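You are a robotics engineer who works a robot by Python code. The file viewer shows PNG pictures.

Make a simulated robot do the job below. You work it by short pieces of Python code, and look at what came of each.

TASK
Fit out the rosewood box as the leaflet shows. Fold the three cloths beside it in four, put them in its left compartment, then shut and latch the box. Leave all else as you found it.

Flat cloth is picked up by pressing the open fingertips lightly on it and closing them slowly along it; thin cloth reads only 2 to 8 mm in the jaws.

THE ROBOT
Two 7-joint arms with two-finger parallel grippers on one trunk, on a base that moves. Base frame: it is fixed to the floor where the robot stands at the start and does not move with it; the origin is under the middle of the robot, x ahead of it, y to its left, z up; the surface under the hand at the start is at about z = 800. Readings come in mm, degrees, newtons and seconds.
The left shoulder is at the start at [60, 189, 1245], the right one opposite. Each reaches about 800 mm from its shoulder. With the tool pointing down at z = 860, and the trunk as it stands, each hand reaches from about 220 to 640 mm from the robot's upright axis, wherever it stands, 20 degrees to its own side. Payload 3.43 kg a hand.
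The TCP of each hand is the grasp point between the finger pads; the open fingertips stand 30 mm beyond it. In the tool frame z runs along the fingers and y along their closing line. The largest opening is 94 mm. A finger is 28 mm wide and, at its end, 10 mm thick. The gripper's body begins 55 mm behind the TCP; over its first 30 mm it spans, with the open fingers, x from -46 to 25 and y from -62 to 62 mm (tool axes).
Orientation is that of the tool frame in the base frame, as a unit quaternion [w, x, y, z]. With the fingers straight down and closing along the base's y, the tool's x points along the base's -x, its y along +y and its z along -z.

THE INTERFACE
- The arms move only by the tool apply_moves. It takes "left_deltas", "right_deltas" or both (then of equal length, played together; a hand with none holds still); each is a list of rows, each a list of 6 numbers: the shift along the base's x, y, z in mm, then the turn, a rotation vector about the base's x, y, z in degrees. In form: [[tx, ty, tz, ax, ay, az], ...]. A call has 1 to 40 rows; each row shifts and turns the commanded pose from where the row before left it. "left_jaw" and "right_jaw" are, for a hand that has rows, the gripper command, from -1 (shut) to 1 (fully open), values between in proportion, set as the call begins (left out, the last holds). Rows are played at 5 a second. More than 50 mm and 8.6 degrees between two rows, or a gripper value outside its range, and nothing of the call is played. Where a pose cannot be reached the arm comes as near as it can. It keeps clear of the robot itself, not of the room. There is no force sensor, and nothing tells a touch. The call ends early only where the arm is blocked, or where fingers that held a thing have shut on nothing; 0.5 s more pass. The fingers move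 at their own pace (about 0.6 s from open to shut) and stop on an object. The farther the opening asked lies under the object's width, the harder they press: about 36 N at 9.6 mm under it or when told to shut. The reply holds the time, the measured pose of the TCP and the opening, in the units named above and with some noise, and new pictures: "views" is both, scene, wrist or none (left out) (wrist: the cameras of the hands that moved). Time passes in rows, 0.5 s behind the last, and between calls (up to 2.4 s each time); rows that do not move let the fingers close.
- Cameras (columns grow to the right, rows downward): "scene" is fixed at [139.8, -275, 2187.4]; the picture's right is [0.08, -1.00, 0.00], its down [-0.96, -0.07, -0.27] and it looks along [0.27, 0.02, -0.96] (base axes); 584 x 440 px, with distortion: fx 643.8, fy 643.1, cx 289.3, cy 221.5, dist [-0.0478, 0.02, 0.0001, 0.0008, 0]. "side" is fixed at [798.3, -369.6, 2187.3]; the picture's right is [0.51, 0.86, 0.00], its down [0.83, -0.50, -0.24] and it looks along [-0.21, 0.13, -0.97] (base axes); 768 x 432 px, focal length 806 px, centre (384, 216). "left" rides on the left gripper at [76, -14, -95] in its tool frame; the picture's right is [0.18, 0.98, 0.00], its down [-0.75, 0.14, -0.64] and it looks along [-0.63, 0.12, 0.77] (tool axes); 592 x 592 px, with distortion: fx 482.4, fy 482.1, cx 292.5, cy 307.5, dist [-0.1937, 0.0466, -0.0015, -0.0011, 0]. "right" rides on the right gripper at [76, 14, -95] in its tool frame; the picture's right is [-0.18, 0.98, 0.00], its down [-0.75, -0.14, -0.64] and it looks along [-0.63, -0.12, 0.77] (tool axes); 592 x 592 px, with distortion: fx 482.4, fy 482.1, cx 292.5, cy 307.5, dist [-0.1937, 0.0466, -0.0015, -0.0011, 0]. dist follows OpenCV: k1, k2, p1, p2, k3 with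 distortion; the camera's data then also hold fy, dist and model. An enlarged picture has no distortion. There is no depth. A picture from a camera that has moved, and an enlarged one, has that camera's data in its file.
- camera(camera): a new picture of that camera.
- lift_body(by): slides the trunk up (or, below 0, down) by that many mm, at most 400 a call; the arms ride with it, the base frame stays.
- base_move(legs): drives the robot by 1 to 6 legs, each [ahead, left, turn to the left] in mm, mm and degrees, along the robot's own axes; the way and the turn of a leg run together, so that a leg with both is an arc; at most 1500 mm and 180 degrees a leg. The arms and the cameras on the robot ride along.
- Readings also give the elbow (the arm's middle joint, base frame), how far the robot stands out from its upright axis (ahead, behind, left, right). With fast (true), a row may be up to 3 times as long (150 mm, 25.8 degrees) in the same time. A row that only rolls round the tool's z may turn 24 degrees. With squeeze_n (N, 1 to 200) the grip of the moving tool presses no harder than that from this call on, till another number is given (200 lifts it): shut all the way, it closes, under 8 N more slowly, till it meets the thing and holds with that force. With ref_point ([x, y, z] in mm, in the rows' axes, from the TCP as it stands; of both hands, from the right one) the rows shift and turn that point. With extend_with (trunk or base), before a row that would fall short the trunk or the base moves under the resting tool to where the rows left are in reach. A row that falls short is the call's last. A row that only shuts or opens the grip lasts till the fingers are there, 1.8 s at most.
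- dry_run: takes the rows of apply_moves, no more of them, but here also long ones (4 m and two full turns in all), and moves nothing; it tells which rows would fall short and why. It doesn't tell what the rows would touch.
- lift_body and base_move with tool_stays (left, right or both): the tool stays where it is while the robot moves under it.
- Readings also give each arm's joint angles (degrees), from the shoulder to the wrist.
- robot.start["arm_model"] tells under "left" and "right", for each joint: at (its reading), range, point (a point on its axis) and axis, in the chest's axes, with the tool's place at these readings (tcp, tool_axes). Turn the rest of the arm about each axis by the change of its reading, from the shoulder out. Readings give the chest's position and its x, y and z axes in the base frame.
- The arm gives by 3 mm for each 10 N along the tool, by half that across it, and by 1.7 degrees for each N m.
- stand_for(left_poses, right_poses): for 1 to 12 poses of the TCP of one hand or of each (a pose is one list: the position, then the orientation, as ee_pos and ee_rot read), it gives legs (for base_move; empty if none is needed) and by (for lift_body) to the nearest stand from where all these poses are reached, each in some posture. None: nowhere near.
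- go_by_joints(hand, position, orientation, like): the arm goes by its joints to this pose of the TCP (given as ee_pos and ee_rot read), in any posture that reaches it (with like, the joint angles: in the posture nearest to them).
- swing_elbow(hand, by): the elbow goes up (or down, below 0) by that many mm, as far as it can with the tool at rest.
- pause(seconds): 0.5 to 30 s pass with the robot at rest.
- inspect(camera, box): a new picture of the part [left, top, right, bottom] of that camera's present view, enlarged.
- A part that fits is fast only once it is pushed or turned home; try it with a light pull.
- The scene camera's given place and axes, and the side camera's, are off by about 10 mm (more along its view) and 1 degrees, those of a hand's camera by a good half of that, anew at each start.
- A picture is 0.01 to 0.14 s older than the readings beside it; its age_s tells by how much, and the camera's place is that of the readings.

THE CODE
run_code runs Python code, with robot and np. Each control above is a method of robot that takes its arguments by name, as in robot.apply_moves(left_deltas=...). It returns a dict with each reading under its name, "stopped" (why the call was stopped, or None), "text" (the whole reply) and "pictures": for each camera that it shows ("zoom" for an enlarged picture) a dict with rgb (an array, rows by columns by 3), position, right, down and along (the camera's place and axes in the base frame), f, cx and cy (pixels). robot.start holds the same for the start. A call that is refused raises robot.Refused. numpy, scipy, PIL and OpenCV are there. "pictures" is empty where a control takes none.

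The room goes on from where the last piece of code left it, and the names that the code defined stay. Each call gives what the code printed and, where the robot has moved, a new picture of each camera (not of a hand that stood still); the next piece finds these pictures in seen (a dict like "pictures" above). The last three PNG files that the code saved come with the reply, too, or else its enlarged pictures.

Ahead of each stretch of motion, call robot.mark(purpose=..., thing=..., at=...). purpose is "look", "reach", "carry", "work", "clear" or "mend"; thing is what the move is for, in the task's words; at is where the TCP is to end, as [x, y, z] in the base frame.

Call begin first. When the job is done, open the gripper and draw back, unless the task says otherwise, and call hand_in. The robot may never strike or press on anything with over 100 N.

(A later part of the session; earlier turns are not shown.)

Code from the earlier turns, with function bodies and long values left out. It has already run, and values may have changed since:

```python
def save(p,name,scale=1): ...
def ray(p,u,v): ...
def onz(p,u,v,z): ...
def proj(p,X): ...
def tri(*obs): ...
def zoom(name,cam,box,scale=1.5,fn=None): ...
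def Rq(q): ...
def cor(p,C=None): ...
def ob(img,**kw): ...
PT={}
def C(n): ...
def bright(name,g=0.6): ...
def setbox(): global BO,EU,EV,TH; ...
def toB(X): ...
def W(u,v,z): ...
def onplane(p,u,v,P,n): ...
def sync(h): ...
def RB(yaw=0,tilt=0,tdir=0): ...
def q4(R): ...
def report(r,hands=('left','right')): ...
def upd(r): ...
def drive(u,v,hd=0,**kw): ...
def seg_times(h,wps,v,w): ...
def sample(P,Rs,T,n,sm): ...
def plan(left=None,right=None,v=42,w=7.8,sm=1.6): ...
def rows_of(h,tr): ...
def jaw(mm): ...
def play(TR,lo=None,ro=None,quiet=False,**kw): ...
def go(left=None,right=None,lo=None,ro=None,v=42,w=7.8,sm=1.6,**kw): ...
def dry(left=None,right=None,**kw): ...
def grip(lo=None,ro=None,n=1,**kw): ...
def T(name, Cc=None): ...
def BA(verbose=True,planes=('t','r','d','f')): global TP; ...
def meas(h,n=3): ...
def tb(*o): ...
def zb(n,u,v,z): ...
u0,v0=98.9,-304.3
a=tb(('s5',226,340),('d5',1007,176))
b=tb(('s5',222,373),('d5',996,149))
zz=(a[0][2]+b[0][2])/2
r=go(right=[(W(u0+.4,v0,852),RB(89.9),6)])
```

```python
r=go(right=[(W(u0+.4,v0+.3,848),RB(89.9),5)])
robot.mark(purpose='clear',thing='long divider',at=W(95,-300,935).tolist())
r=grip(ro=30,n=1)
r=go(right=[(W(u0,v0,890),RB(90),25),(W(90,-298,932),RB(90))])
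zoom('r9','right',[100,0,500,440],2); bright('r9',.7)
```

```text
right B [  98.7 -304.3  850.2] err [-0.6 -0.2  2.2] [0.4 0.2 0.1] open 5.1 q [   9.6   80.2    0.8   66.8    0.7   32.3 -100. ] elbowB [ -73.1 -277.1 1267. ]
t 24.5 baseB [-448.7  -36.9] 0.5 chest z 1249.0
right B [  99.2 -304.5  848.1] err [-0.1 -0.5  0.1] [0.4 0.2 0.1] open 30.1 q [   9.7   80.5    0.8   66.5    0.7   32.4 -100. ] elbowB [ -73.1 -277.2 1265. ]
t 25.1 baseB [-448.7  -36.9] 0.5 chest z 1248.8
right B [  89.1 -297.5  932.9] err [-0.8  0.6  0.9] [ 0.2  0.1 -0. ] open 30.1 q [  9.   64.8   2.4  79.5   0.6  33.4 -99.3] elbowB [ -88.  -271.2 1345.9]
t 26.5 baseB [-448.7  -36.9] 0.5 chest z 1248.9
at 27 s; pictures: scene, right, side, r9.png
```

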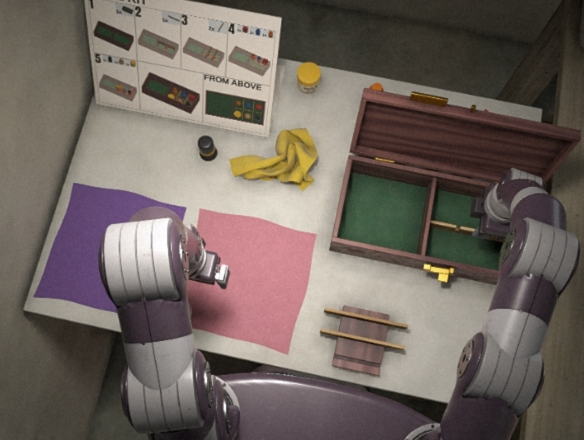

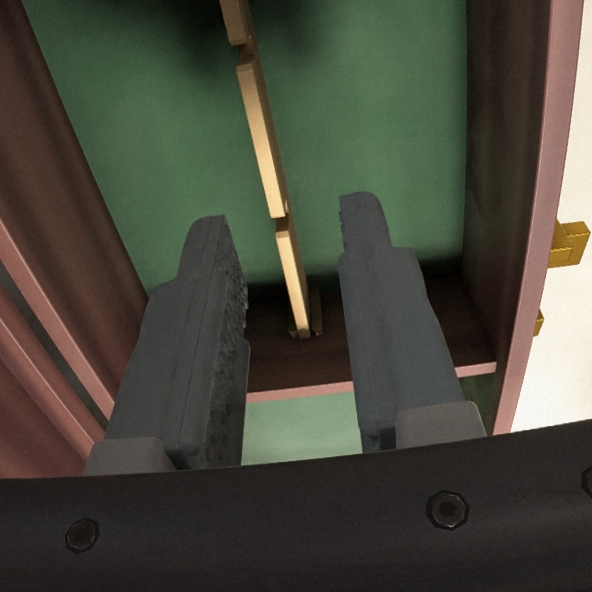

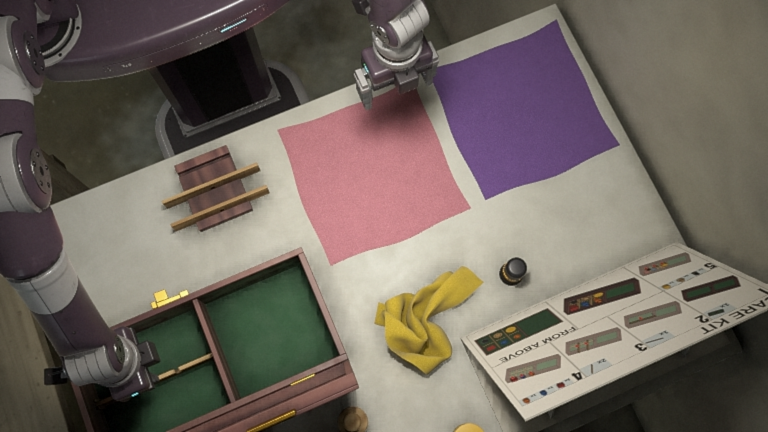

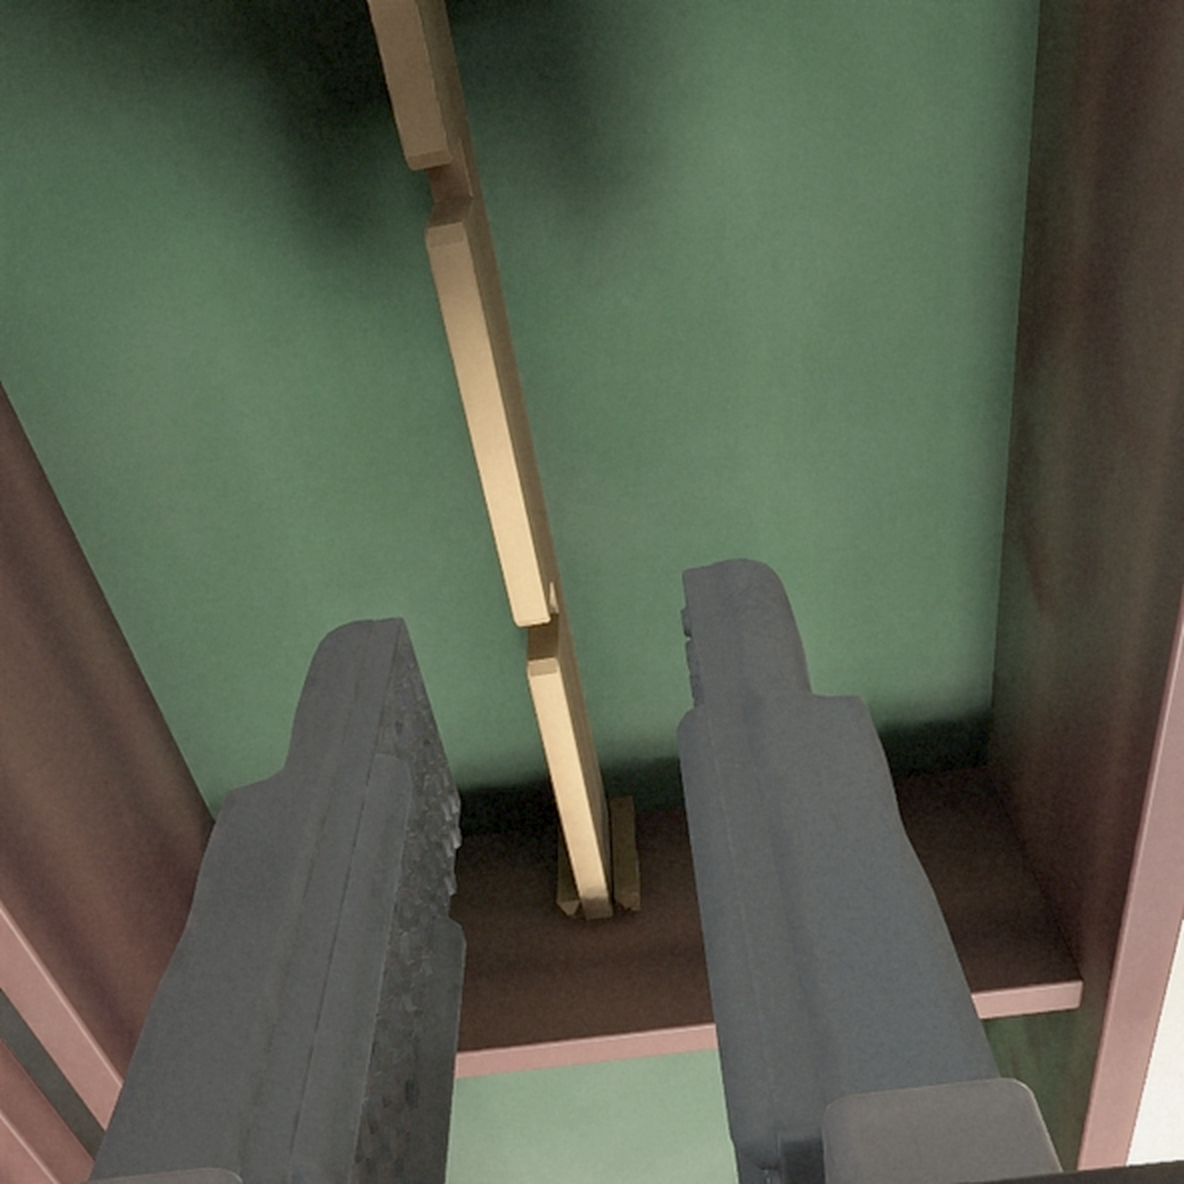

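```python
print([toB(PT[n]) for n in ('d1Ln','d1Lf','d1Rn','d1Rf','d2Ln','d2Lf','d2Rn','d2Rf')])
g=(-181.0,-129.0)
robot.mark(purpose='reach',thing='cross divider',at=W(*g,850).tolist())
r=go(right=[(W(-30,-230,935),RB(90)),(W(g[0]+10,g[1]-5,905),RB(90)),(W(*g,885),RB(90),30),(W(*g,850),RB(90),20)])
zoom('r10','right',[100,0,500,440],2)
zoom('d10','side',[140,130,290,250],1.5)
```

```text
[array([-183.4,  -14.7,  839.9]), array([-178.5,  -14.7,  840. ]), array([-183.1, -192.8,  839.7]), array([-178.1, -192.6,  840.1]), array([-138.5,  -14.7,  839.9]), array([-133.5,  -14.7,  840. ]), array([-138.2, -192.6,  839.9]), array([-133.2, -192.4,  840. ])]
right B [-181.6 -128.3  851. ] err [-0.5  0.7  1. ] [ 0.2  0.2 -0. ] open 30.1 q [-24.7  43.1  46.9 105.8  -0.9 -15.8 -64.2] elbowB [-145.1 -112.7 1326.1]
t 29.9 baseB [-448.7  -36.9] 0.5 chest z 1244.9
at 30 s; pictures: scene, right, side, r10.png, d10.png
```

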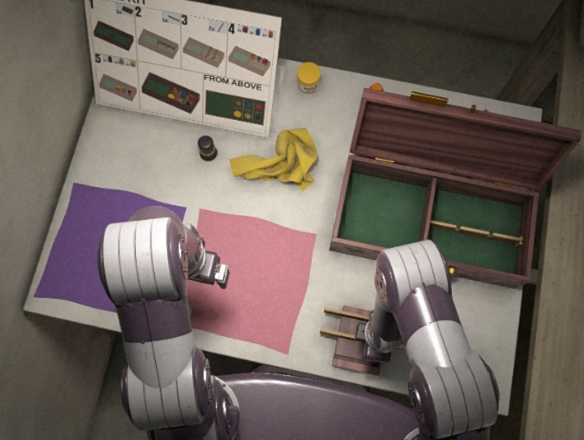

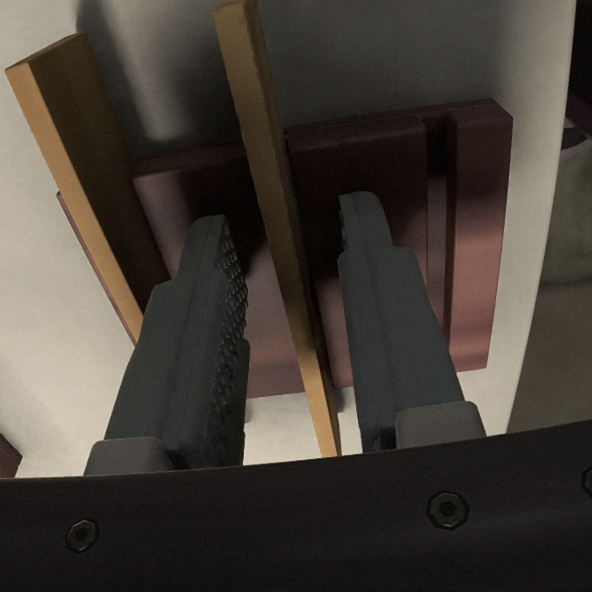

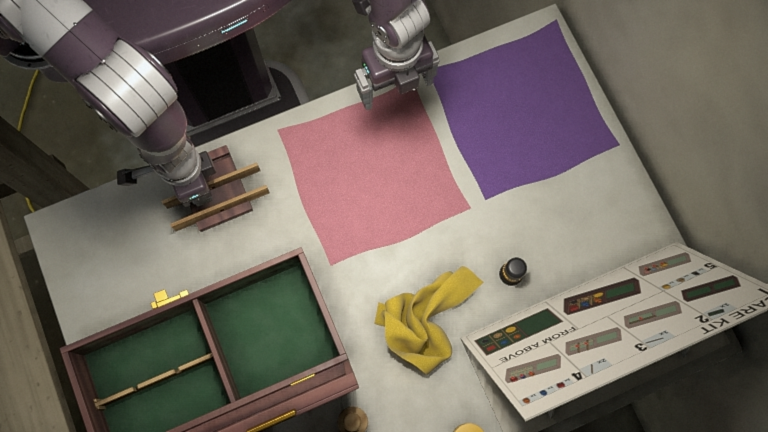

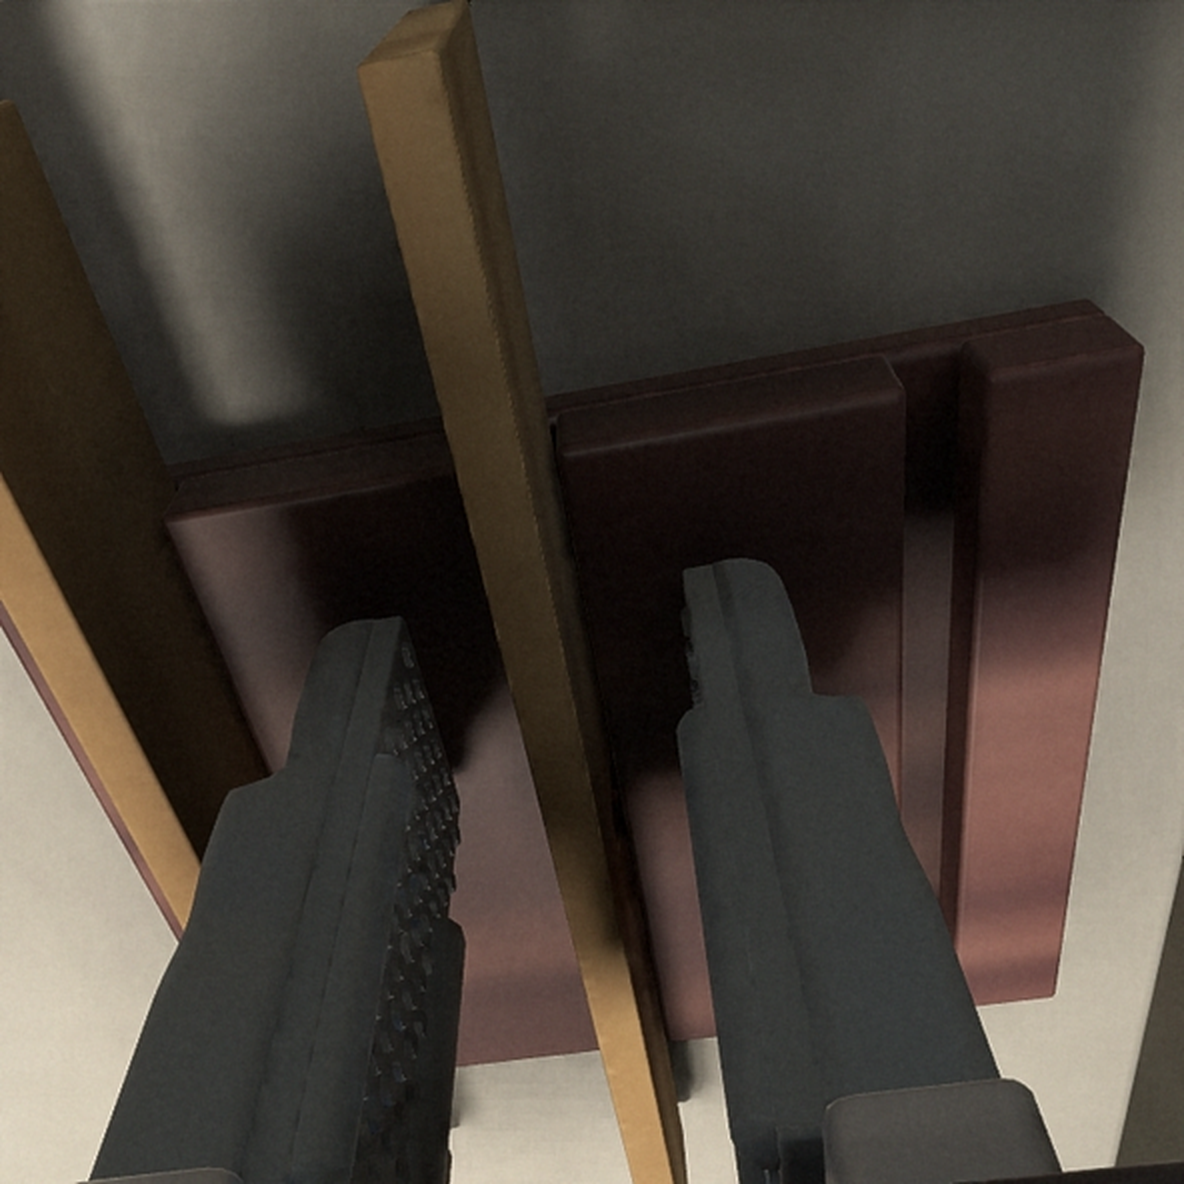

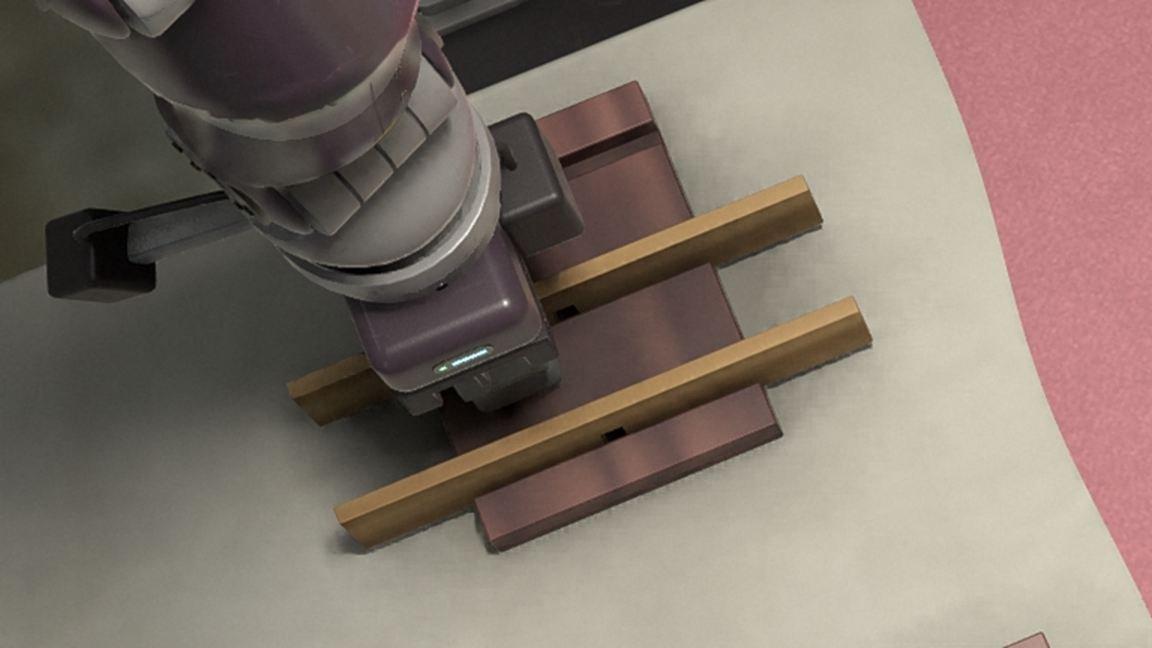

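```python
print('tool-frame end',[onplane(T('r10'),*uv,[0,0,10.5],np.array([0,0,1.])) for uv in ((358,67),(440,52),(631,1183),(672,1183))])
r=grip(ro=0,n=3)
zoom('s11','scene',[425,195,535,278],2)
zoom('d11','side',[80,335,230,419],1.5)
```

```text
tool-frame end [array([66.1, -2.5, 10.5]), array([66. ,  3.4, 10.5]), array([-72.8,  -3. ,  10.5]), array([-73.8,   2.9,  10.5])]
right B [-181.7 -128.   851.3] err [-0.6  1.   1.3] [ 0.2  0.3 -0. ] open 5.1 q [-24.8  43.1  46.9 105.8  -0.8 -15.7 -64.1] elbowB [-145.4 -111.5 1327. ]
t 30.8 baseB [-448.7  -36.9] 0.5 chest z 1244.9
at 31 s; pictures: scene, right, side, s11.png, d11.png
```

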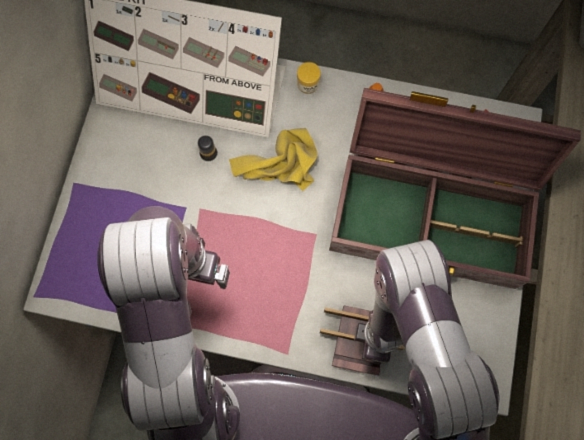

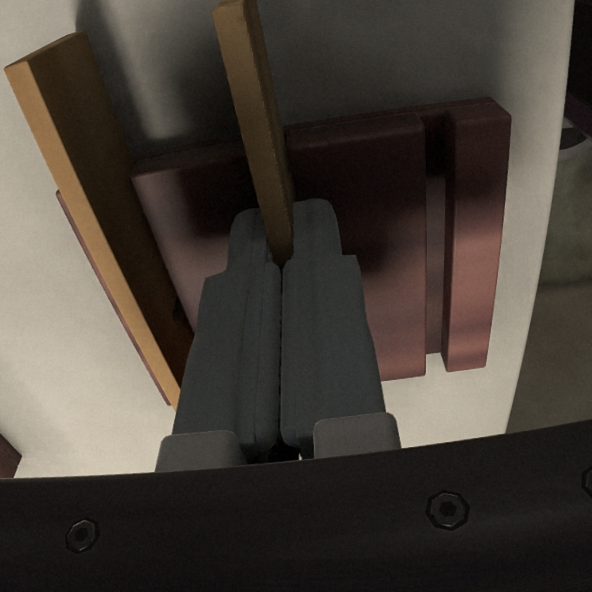

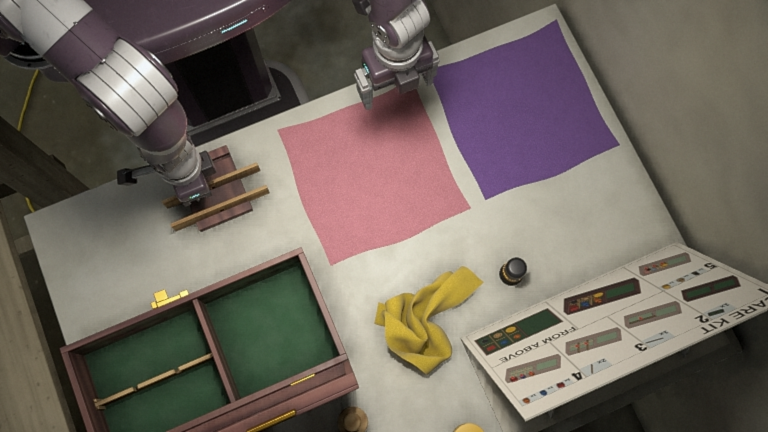

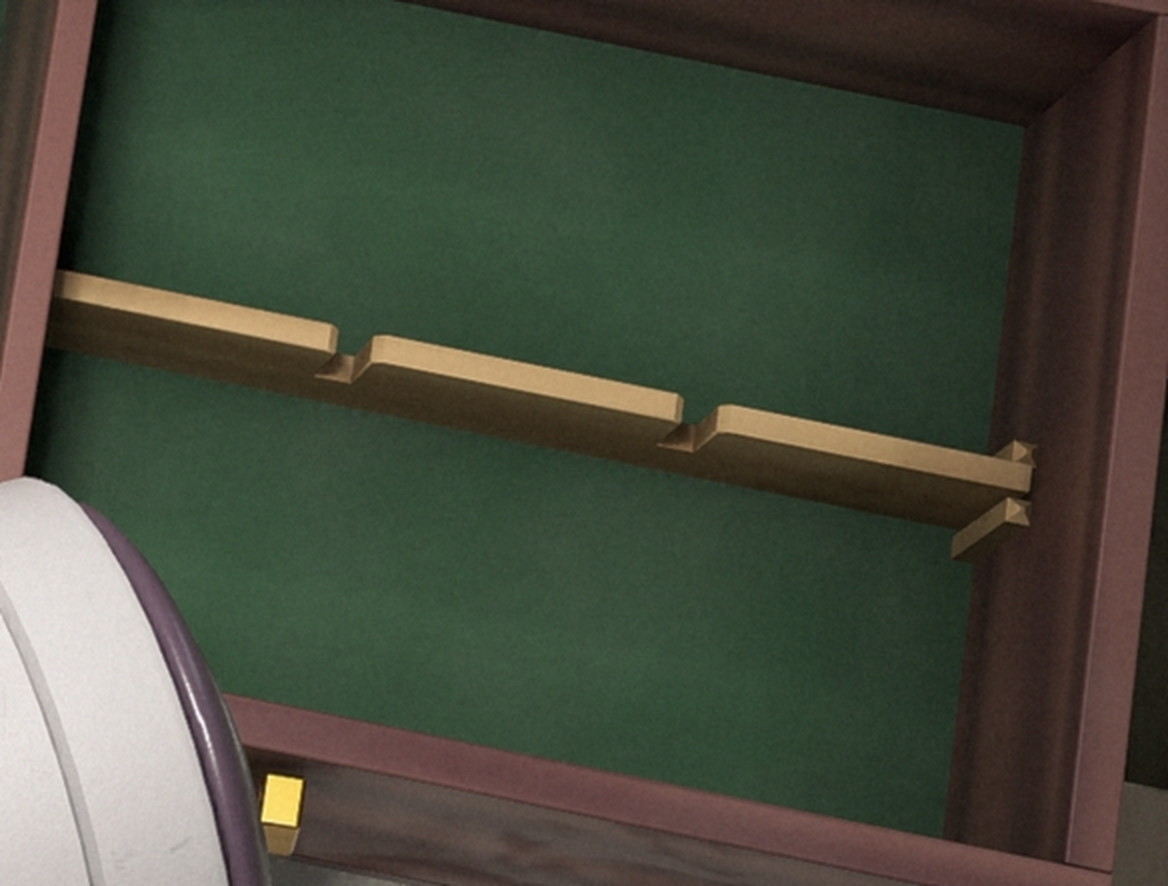

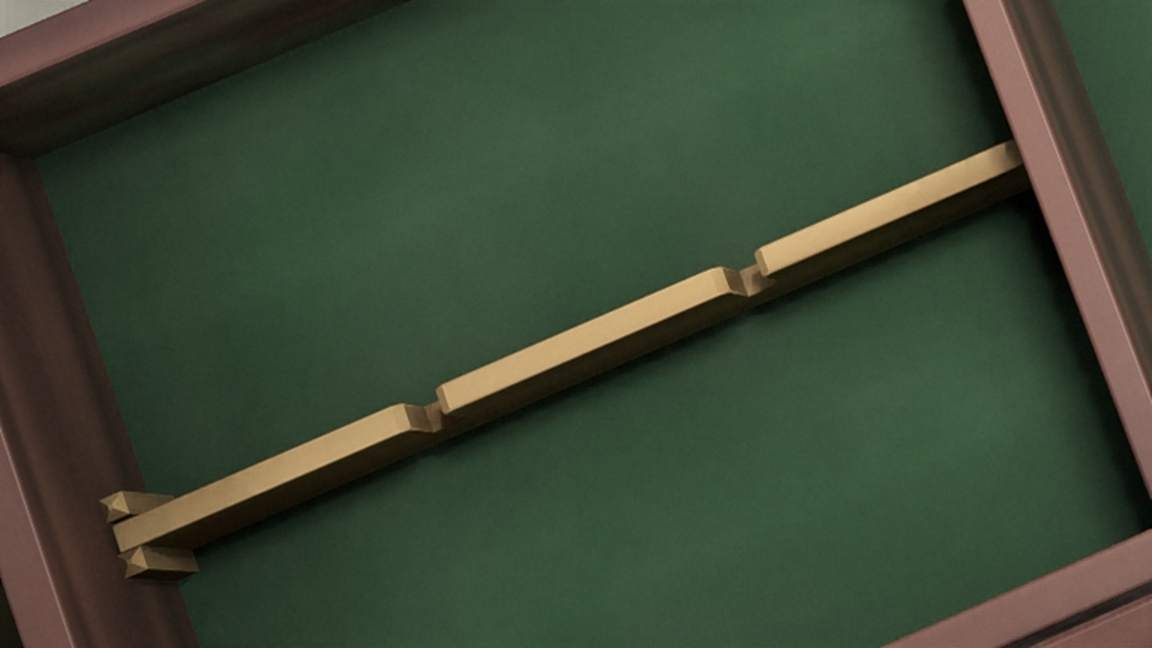

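```python
NR=[tb(('s11',*a),('d11',*b))[0] for a,b in (((676,393),(454,410)),((673,420),(443,383)),((735,404),(409,430)),((731,431),(399,403)))]
NL=[tb(('s11',*a),('d11',*b))[0] for a,b in (((332,324),(770,273)),((328,350),(760,247)),((389,335),(727,293)),((385,362),(716,267)))]
print(np.array(NR),np.array(NL)); NR=np.mean(NR,0);NL=np.mean(NL,0); print(NR,NL)
u1,v1=75.8,NR[1]-1.3
Rw=[(W(*g,872),RB(90),15),(W(g[0]+2,g[1],905),RB(88),28),(W(-110,-200,950),RB(55)),(W(10,-310,955),RB(10)),(W(u1,v1,946),RB(0),25),(W(u1,v1,934),RB(0),12)]
d=dry(right=Rw)
if 'every row' in d['text']:
    robot.mark(purpose='carry',thing='cross divider',at=W(u1,v1,850).tolist())
    r=go(right=Rw)
    zoom('r12','right',[0,0,592,592],2)
    zoom('s12','scene',[440,165,560,300],2)
    zoom('d12','side',[70,320,230,432],1.5); bright('d12',.7)
```

```text
[[ 103.3 -332.8  839.9]
 [  97.1 -332.8  840.7]
 [ 103.4 -344.   840. ]
 [  97.3 -343.8  840.5]] [[ 103.  -261.   840.4]
 [  97.1 -260.9  841. ]
 [ 103.2 -271.9  840. ]
 [  97.1 -272.   840.4]]
[ 100.3 -338.3  840.3] [ 100.1 -266.4  840.5]
every row is in reach
right B [  74.9 -339.6  934.1] err [-0.9  0.2  0.1] [ 0.3 -0.4 -0.2] open 5.1 q [ 14.3  64.2   1.2  82.7   0.8  31.6 -14.6] elbowB [ -95.4 -298.6 1352.1]
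t 36.1 baseB [-448.7  -36.9] 0.5 chest z 1248.1
at 36 s; pictures: scene, right, side, r12.png, s12.png, d12.png
```

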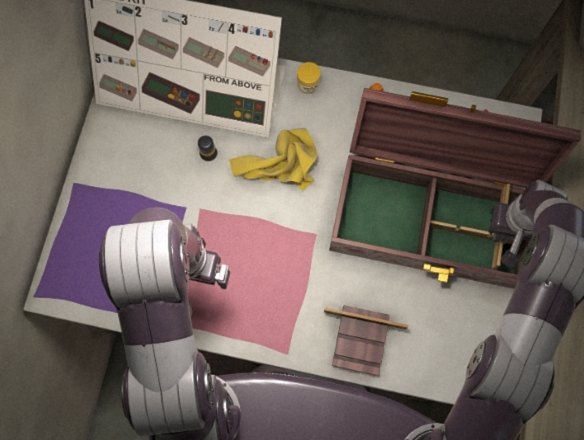

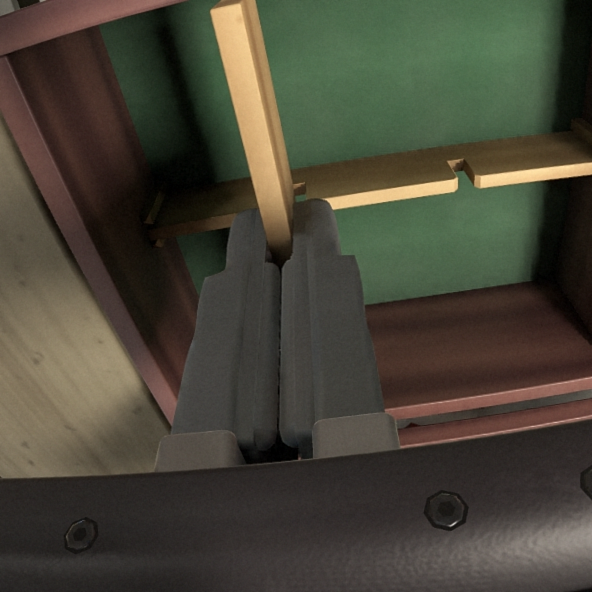

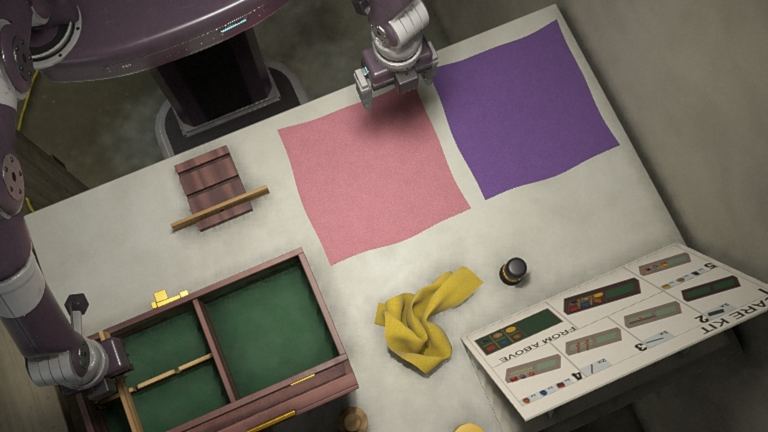

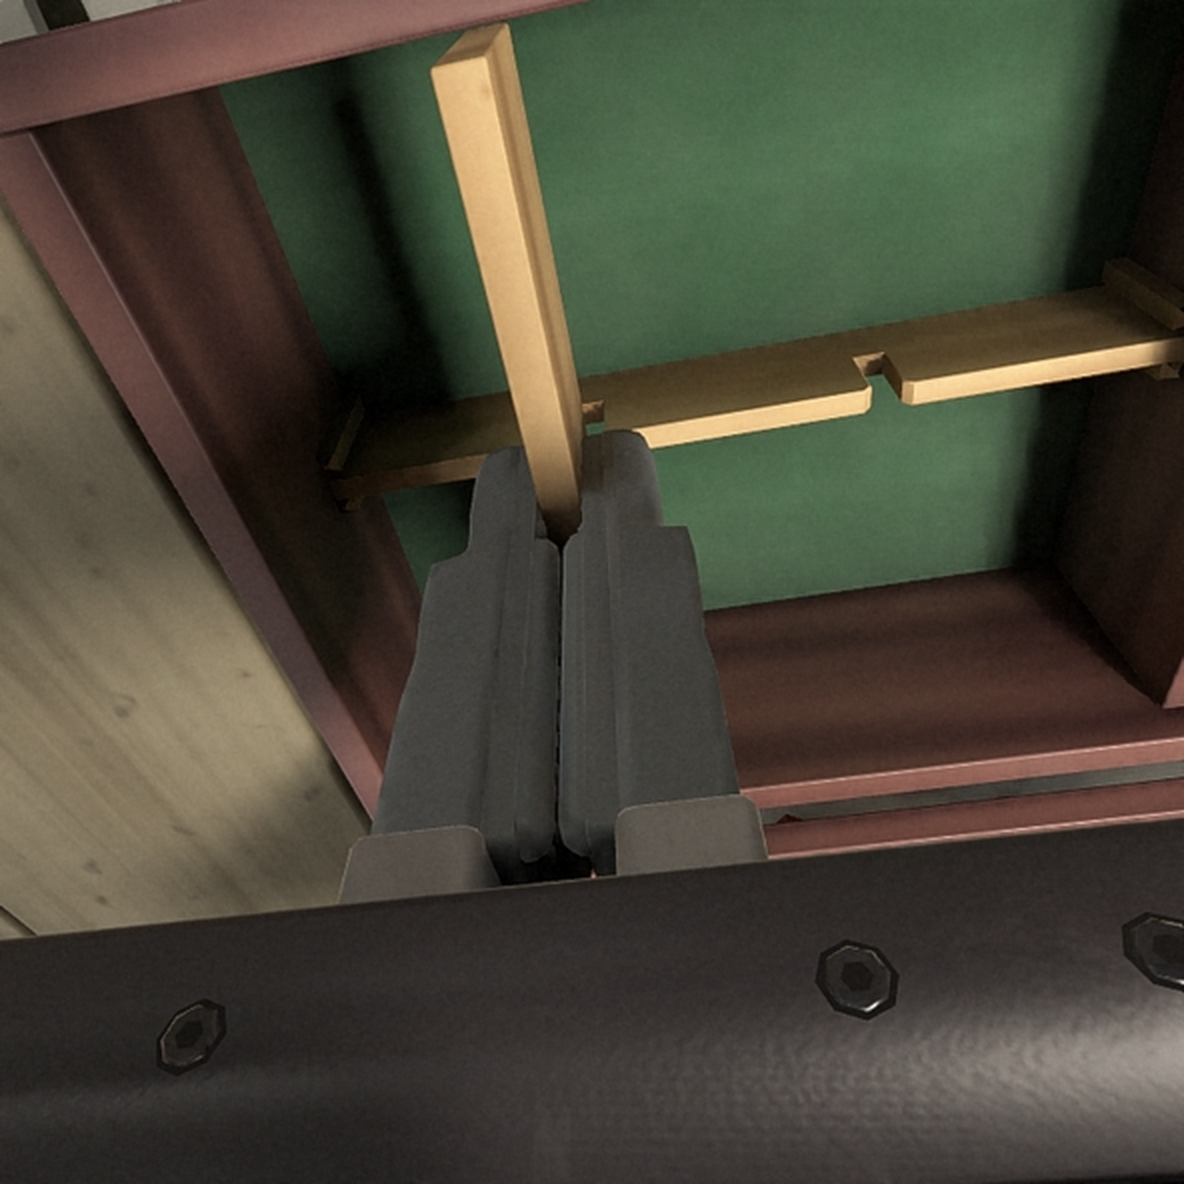

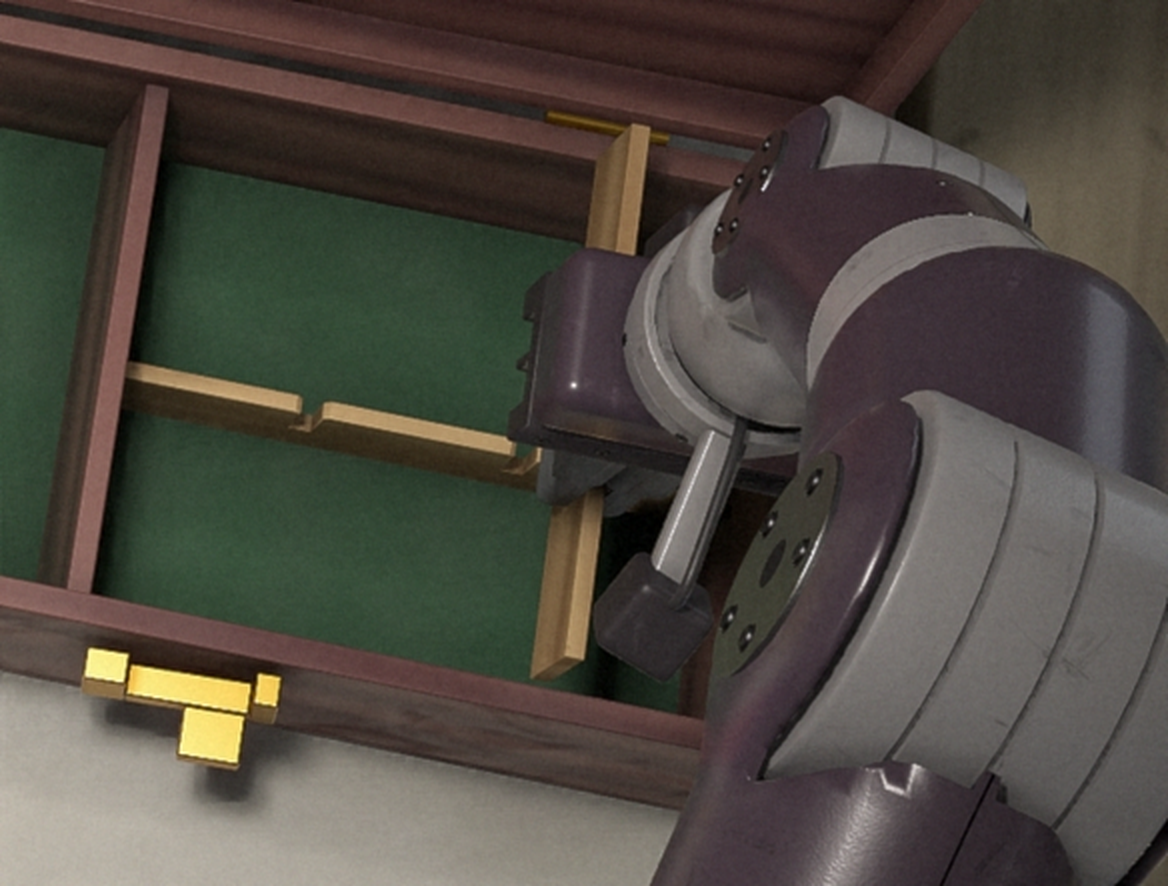

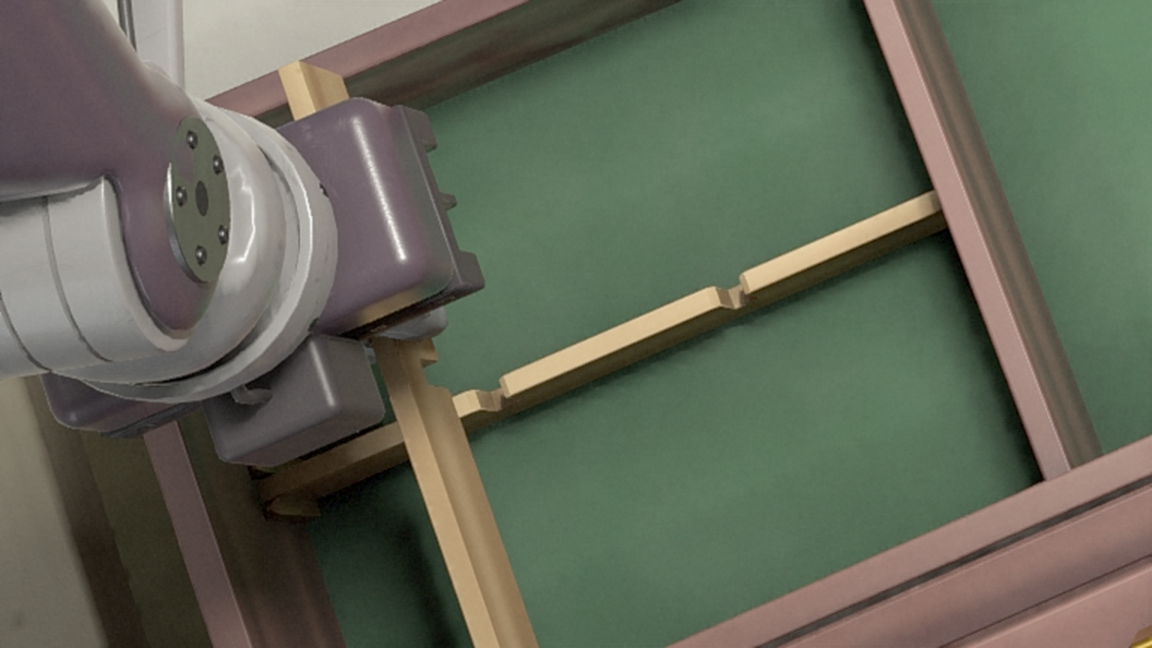

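```python
a=tb(('s12',566,657),('d12',300,60));b=tb(('s12',584,660),('d12',278,69));c=tb(('s12',530,676),('d12',342,77)); print(a,b,c)
zz=a[0][2]
print('far',zb('s12',633,124,zz),zb('s12',651,127,zz),zb('s12',595,164,c[0][2]))
print('front wall in',zb('s12',530,680,883.5),zb('s12',300,633,883.5),zb('d12',350,77,883.5),zb('d12',528,0,883.5),'back wall in',zb('s12',590,160,883.5),zb('s12',170,78,883.5),zb('d12',680,643,883.5))
print('hand: rim',[zb('r12',*uv,883.5) for uv in ((33,130),(220,85),(585,0))],'end bottom',[zb('r12',*uv,889) for uv in ((470,29),(508,23))])
print('red foot',zb('r12',788,815,800))
zoom('s12b','scene',[480,175,530,213],1.5); zoom('d12b','side',[85,322,149,358],1.3)
```

```text
(array([   9.3, -335.9,  922.8]), [0.5, 0.5]) (array([   9.4, -341.7,  923.3]), [0.2, 0.2]) (array([  10.3, -335.5,  889. ]), [0.1, 0.1])
far [ 188.  -336.6  922.8] [ 188.1 -342.3  922.8] [ 185.7 -335.5  889. ]
front wall in [  10.5 -337.2  883.5] [  10.4 -263.4  883.5] [   9.9 -334.8  883.5] [   9.2 -282.2  883.5] back wall in [ 189.  -335.2  883.5] [ 188.5 -195.3  883.5] [ 190.4 -301.5  883.5]
hand: rim [array([   8.8, -407.9,  883.5]), array([   8.5, -378.4,  883.5]), array([   8.2, -325.5,  883.5])] end bottom [array([   8.2, -341. ,  889. ]), array([   8.4, -335.9,  889. ])]
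red foot [ 322.2 -286.1  800. ]
at 36 s; pictures: s12b.png, d12b.png
```

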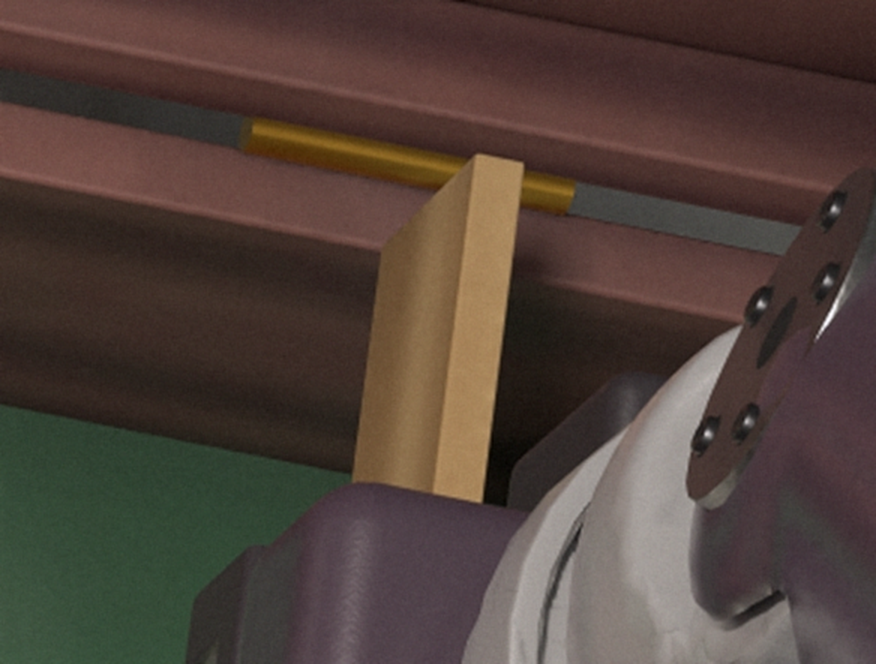

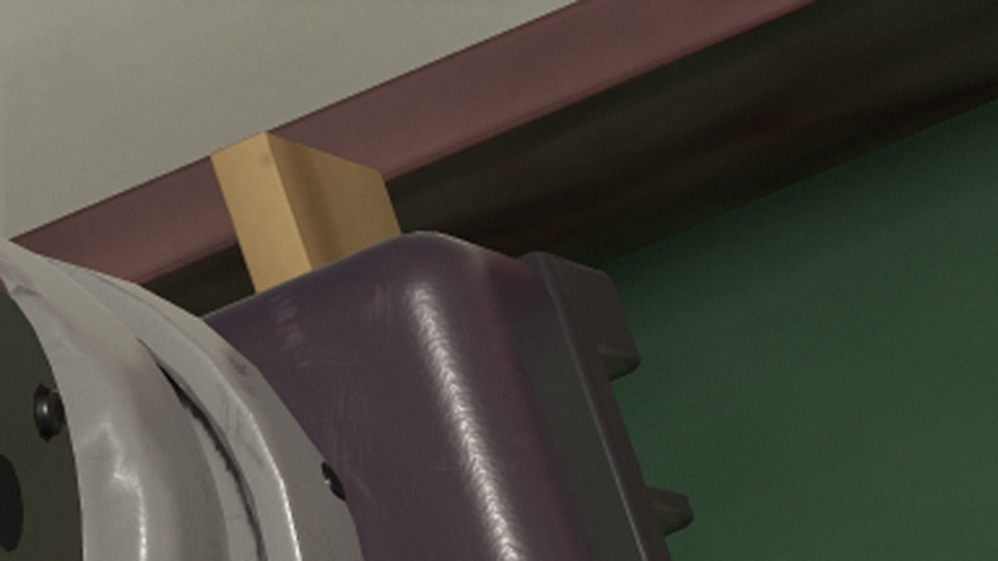

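```python
def descend(h,u,v,R,zs,speeds,tol=2.0):
    for z,s in zip(zs,speeds):
        r=go(**{h:[(W(u,v,z),R,s)]})
        if r[h+'_ee_pos'][2]-z>tol: print('resists'); return False
    return True
u1,v1=76.8,v1+.5
r=go(right=[(W(u1,v1,932),RB(0.2),4),(W(u1,v1,922),RB(0.2),6)])
if r['right_ee_pos'][2]-922<2 and descend('right',u1,v1,RB(.2),[874],[14]):
    zoom('s13','scene',[460,200,540,260],1.5); zoom('d13','side',[90,355,186,409],1.3); bright('d13',.7)
```

```text
right B [  76.4 -339.3  922.5] err [-0.4 -0.1  0.5] [ 0.3 -0.4 -0.4] open 5.1 q [ 14.2  66.    1.4  81.2   0.8  31.1 -14.6] elbowB [ -92.3 -299.  1342.1]
t 37.2 baseB [-448.7  -36.9] 0.5 chest z 1248.1
right B [  75.9 -338.8  874.2] err [-0.8  0.4  0.2] [ 0.3 -0.4 -0.4] open 5.1 q [ 14.2  73.1   2.4  75.8   0.9  28.5 -14.6] elbowB [ -82.9 -300.9 1301. ]
t 38.9 baseB [-448.7  -36.9] 0.5 chest z 1248.1
at 39 s; pictures: scene, right, side, s13.png, d13.png
```

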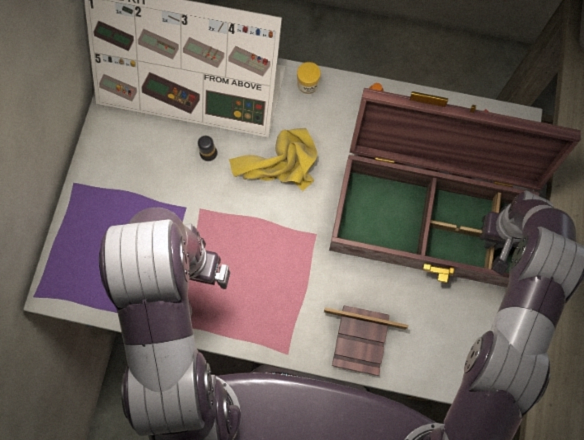

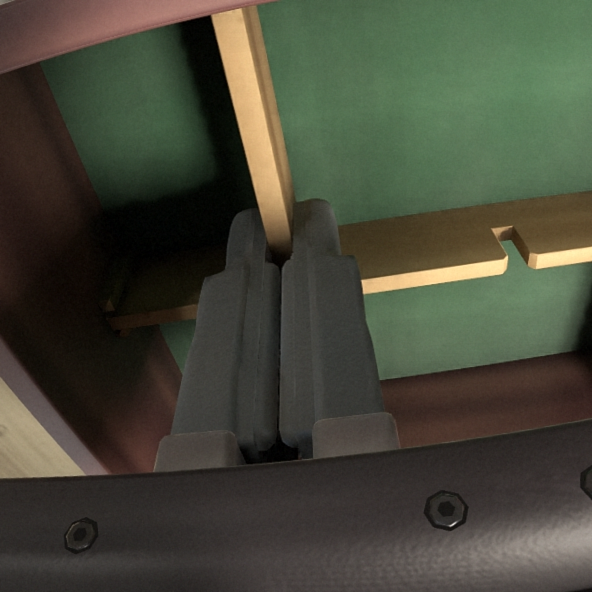

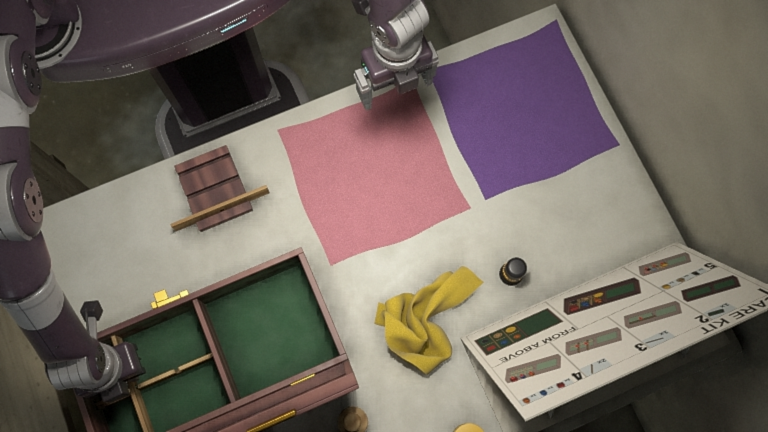

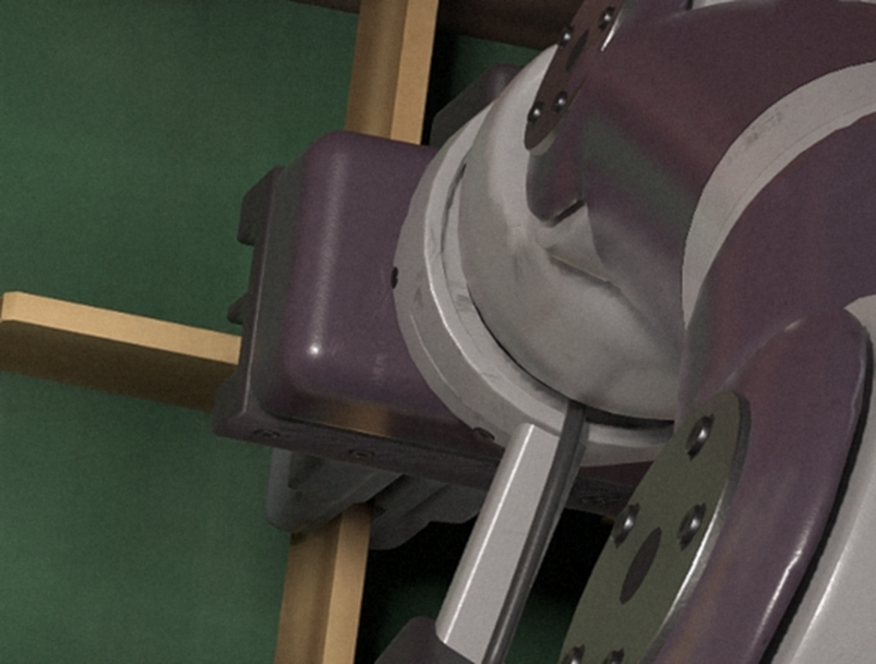

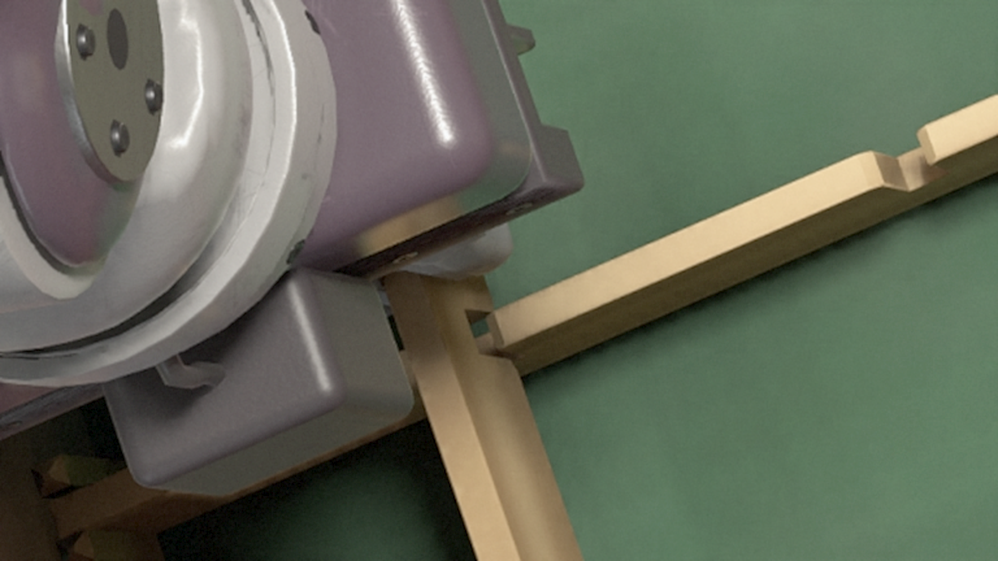

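```python
if descend('right',u1,v1,RB(.2),[860],[7],2.5):
    r=go(right=[(W(u1,v1,852),RB(.2),6),(W(u1,v1,844.5),RB(.2),4)])
zoom('d14','side',[90,355,186,409],1.3); bright('d14',.7)
```

```text
right B [  75.9 -338.8  860.1] err [-0.8  0.4  0.1] [ 0.3 -0.3 -0.3] open 5.1 q [ 14.2  75.4   2.5  73.8   0.9  28.1 -14.7] elbowB [ -81.  -301.5 1288. ]
t 39.9 baseB [-448.7  -36.9] 0.5 chest z 1248.1
right B [  76.9 -338.6  851.7] err [0.2 0.5 7.2] [ 0.3 -0.  -0.4] open 5.1 q [ 14.2  77.6   2.1  71.4   0.7  29.  -14.3] elbowB [ -79.9 -301.4 1276.9]
t 41.1 baseB [-448.7  -36.9] 0.5 chest z 1248.3
at 41 s; pictures: scene, right, side, d14.png
```

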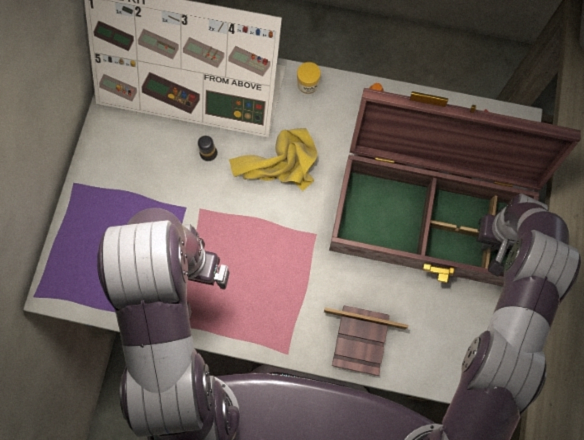

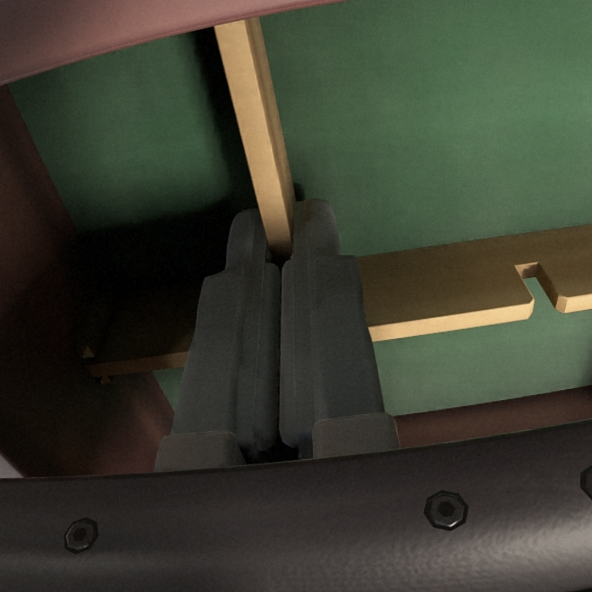

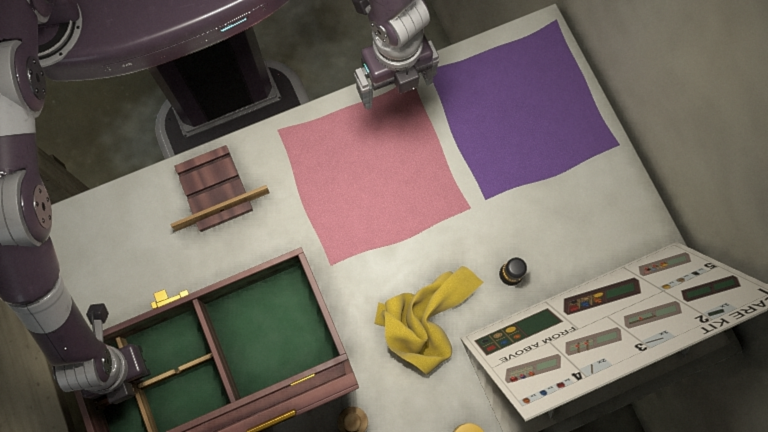

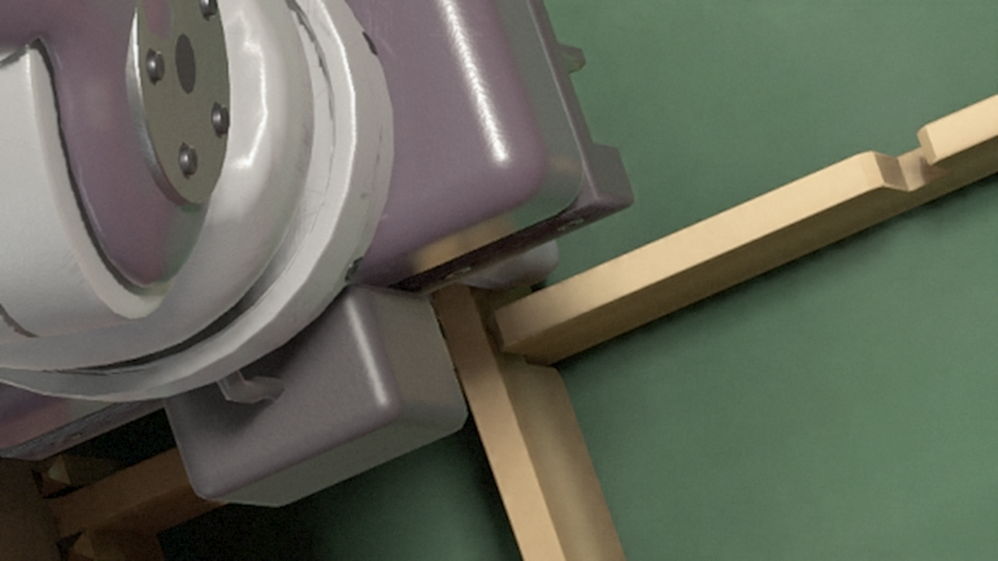

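```python
robot.mark(purpose='clear',thing='cross divider',at=W(u1,v1,930).tolist())
r=go(right=[(W(u1,v1,851.5),RB(.2),8)],ro=30,sm=1)
g=(-136.1,-129.0)
robot.mark(purpose='reach',thing='cross divider',at=W(*g,850).tolist())
r=go(right=[(W(u1,v1,890),RB(0),25),(W(u1-8,v1+4,932),RB(3)),(W(-30,-260,940),RB(45)),(W(g[0]+5,g[1]-5,900),RB(88)),(W(*g,882),RB(90),30),(W(*g,850),RB(90),20)])
zoom('r15','right',[100,0,500,440],2)
zoom('s15','scene',[425,185,535,285],2)
```

```text
right B [  76.1 -338.8  852.3] err [-0.6  0.4  0.8] [ 0.3 -0.   0.2] open 30.1 q [ 14.1  76.8   2.5  72.3   0.6  28.3 -14.8] elbowB [ -80.1 -301.4 1280.1]
t 42.0 baseB [-448.7  -36.9] 0.5 chest z 1247.9
right B [-137.1 -127.6  851.3] err [-0.8  1.6  1.3] [ 0.3  0.3 -0.3] open 30.1 q [-20.7  54.4  27.5 110.3  -1.7 -12.2 -67.1] elbowB [-115.9 -120.8 1329.1]
t 46.5 baseB [-448.7  -36.9] 0.5 chest z 1248.1
at 46 s; pictures: scene, right, side, r15.png, s15.png
```

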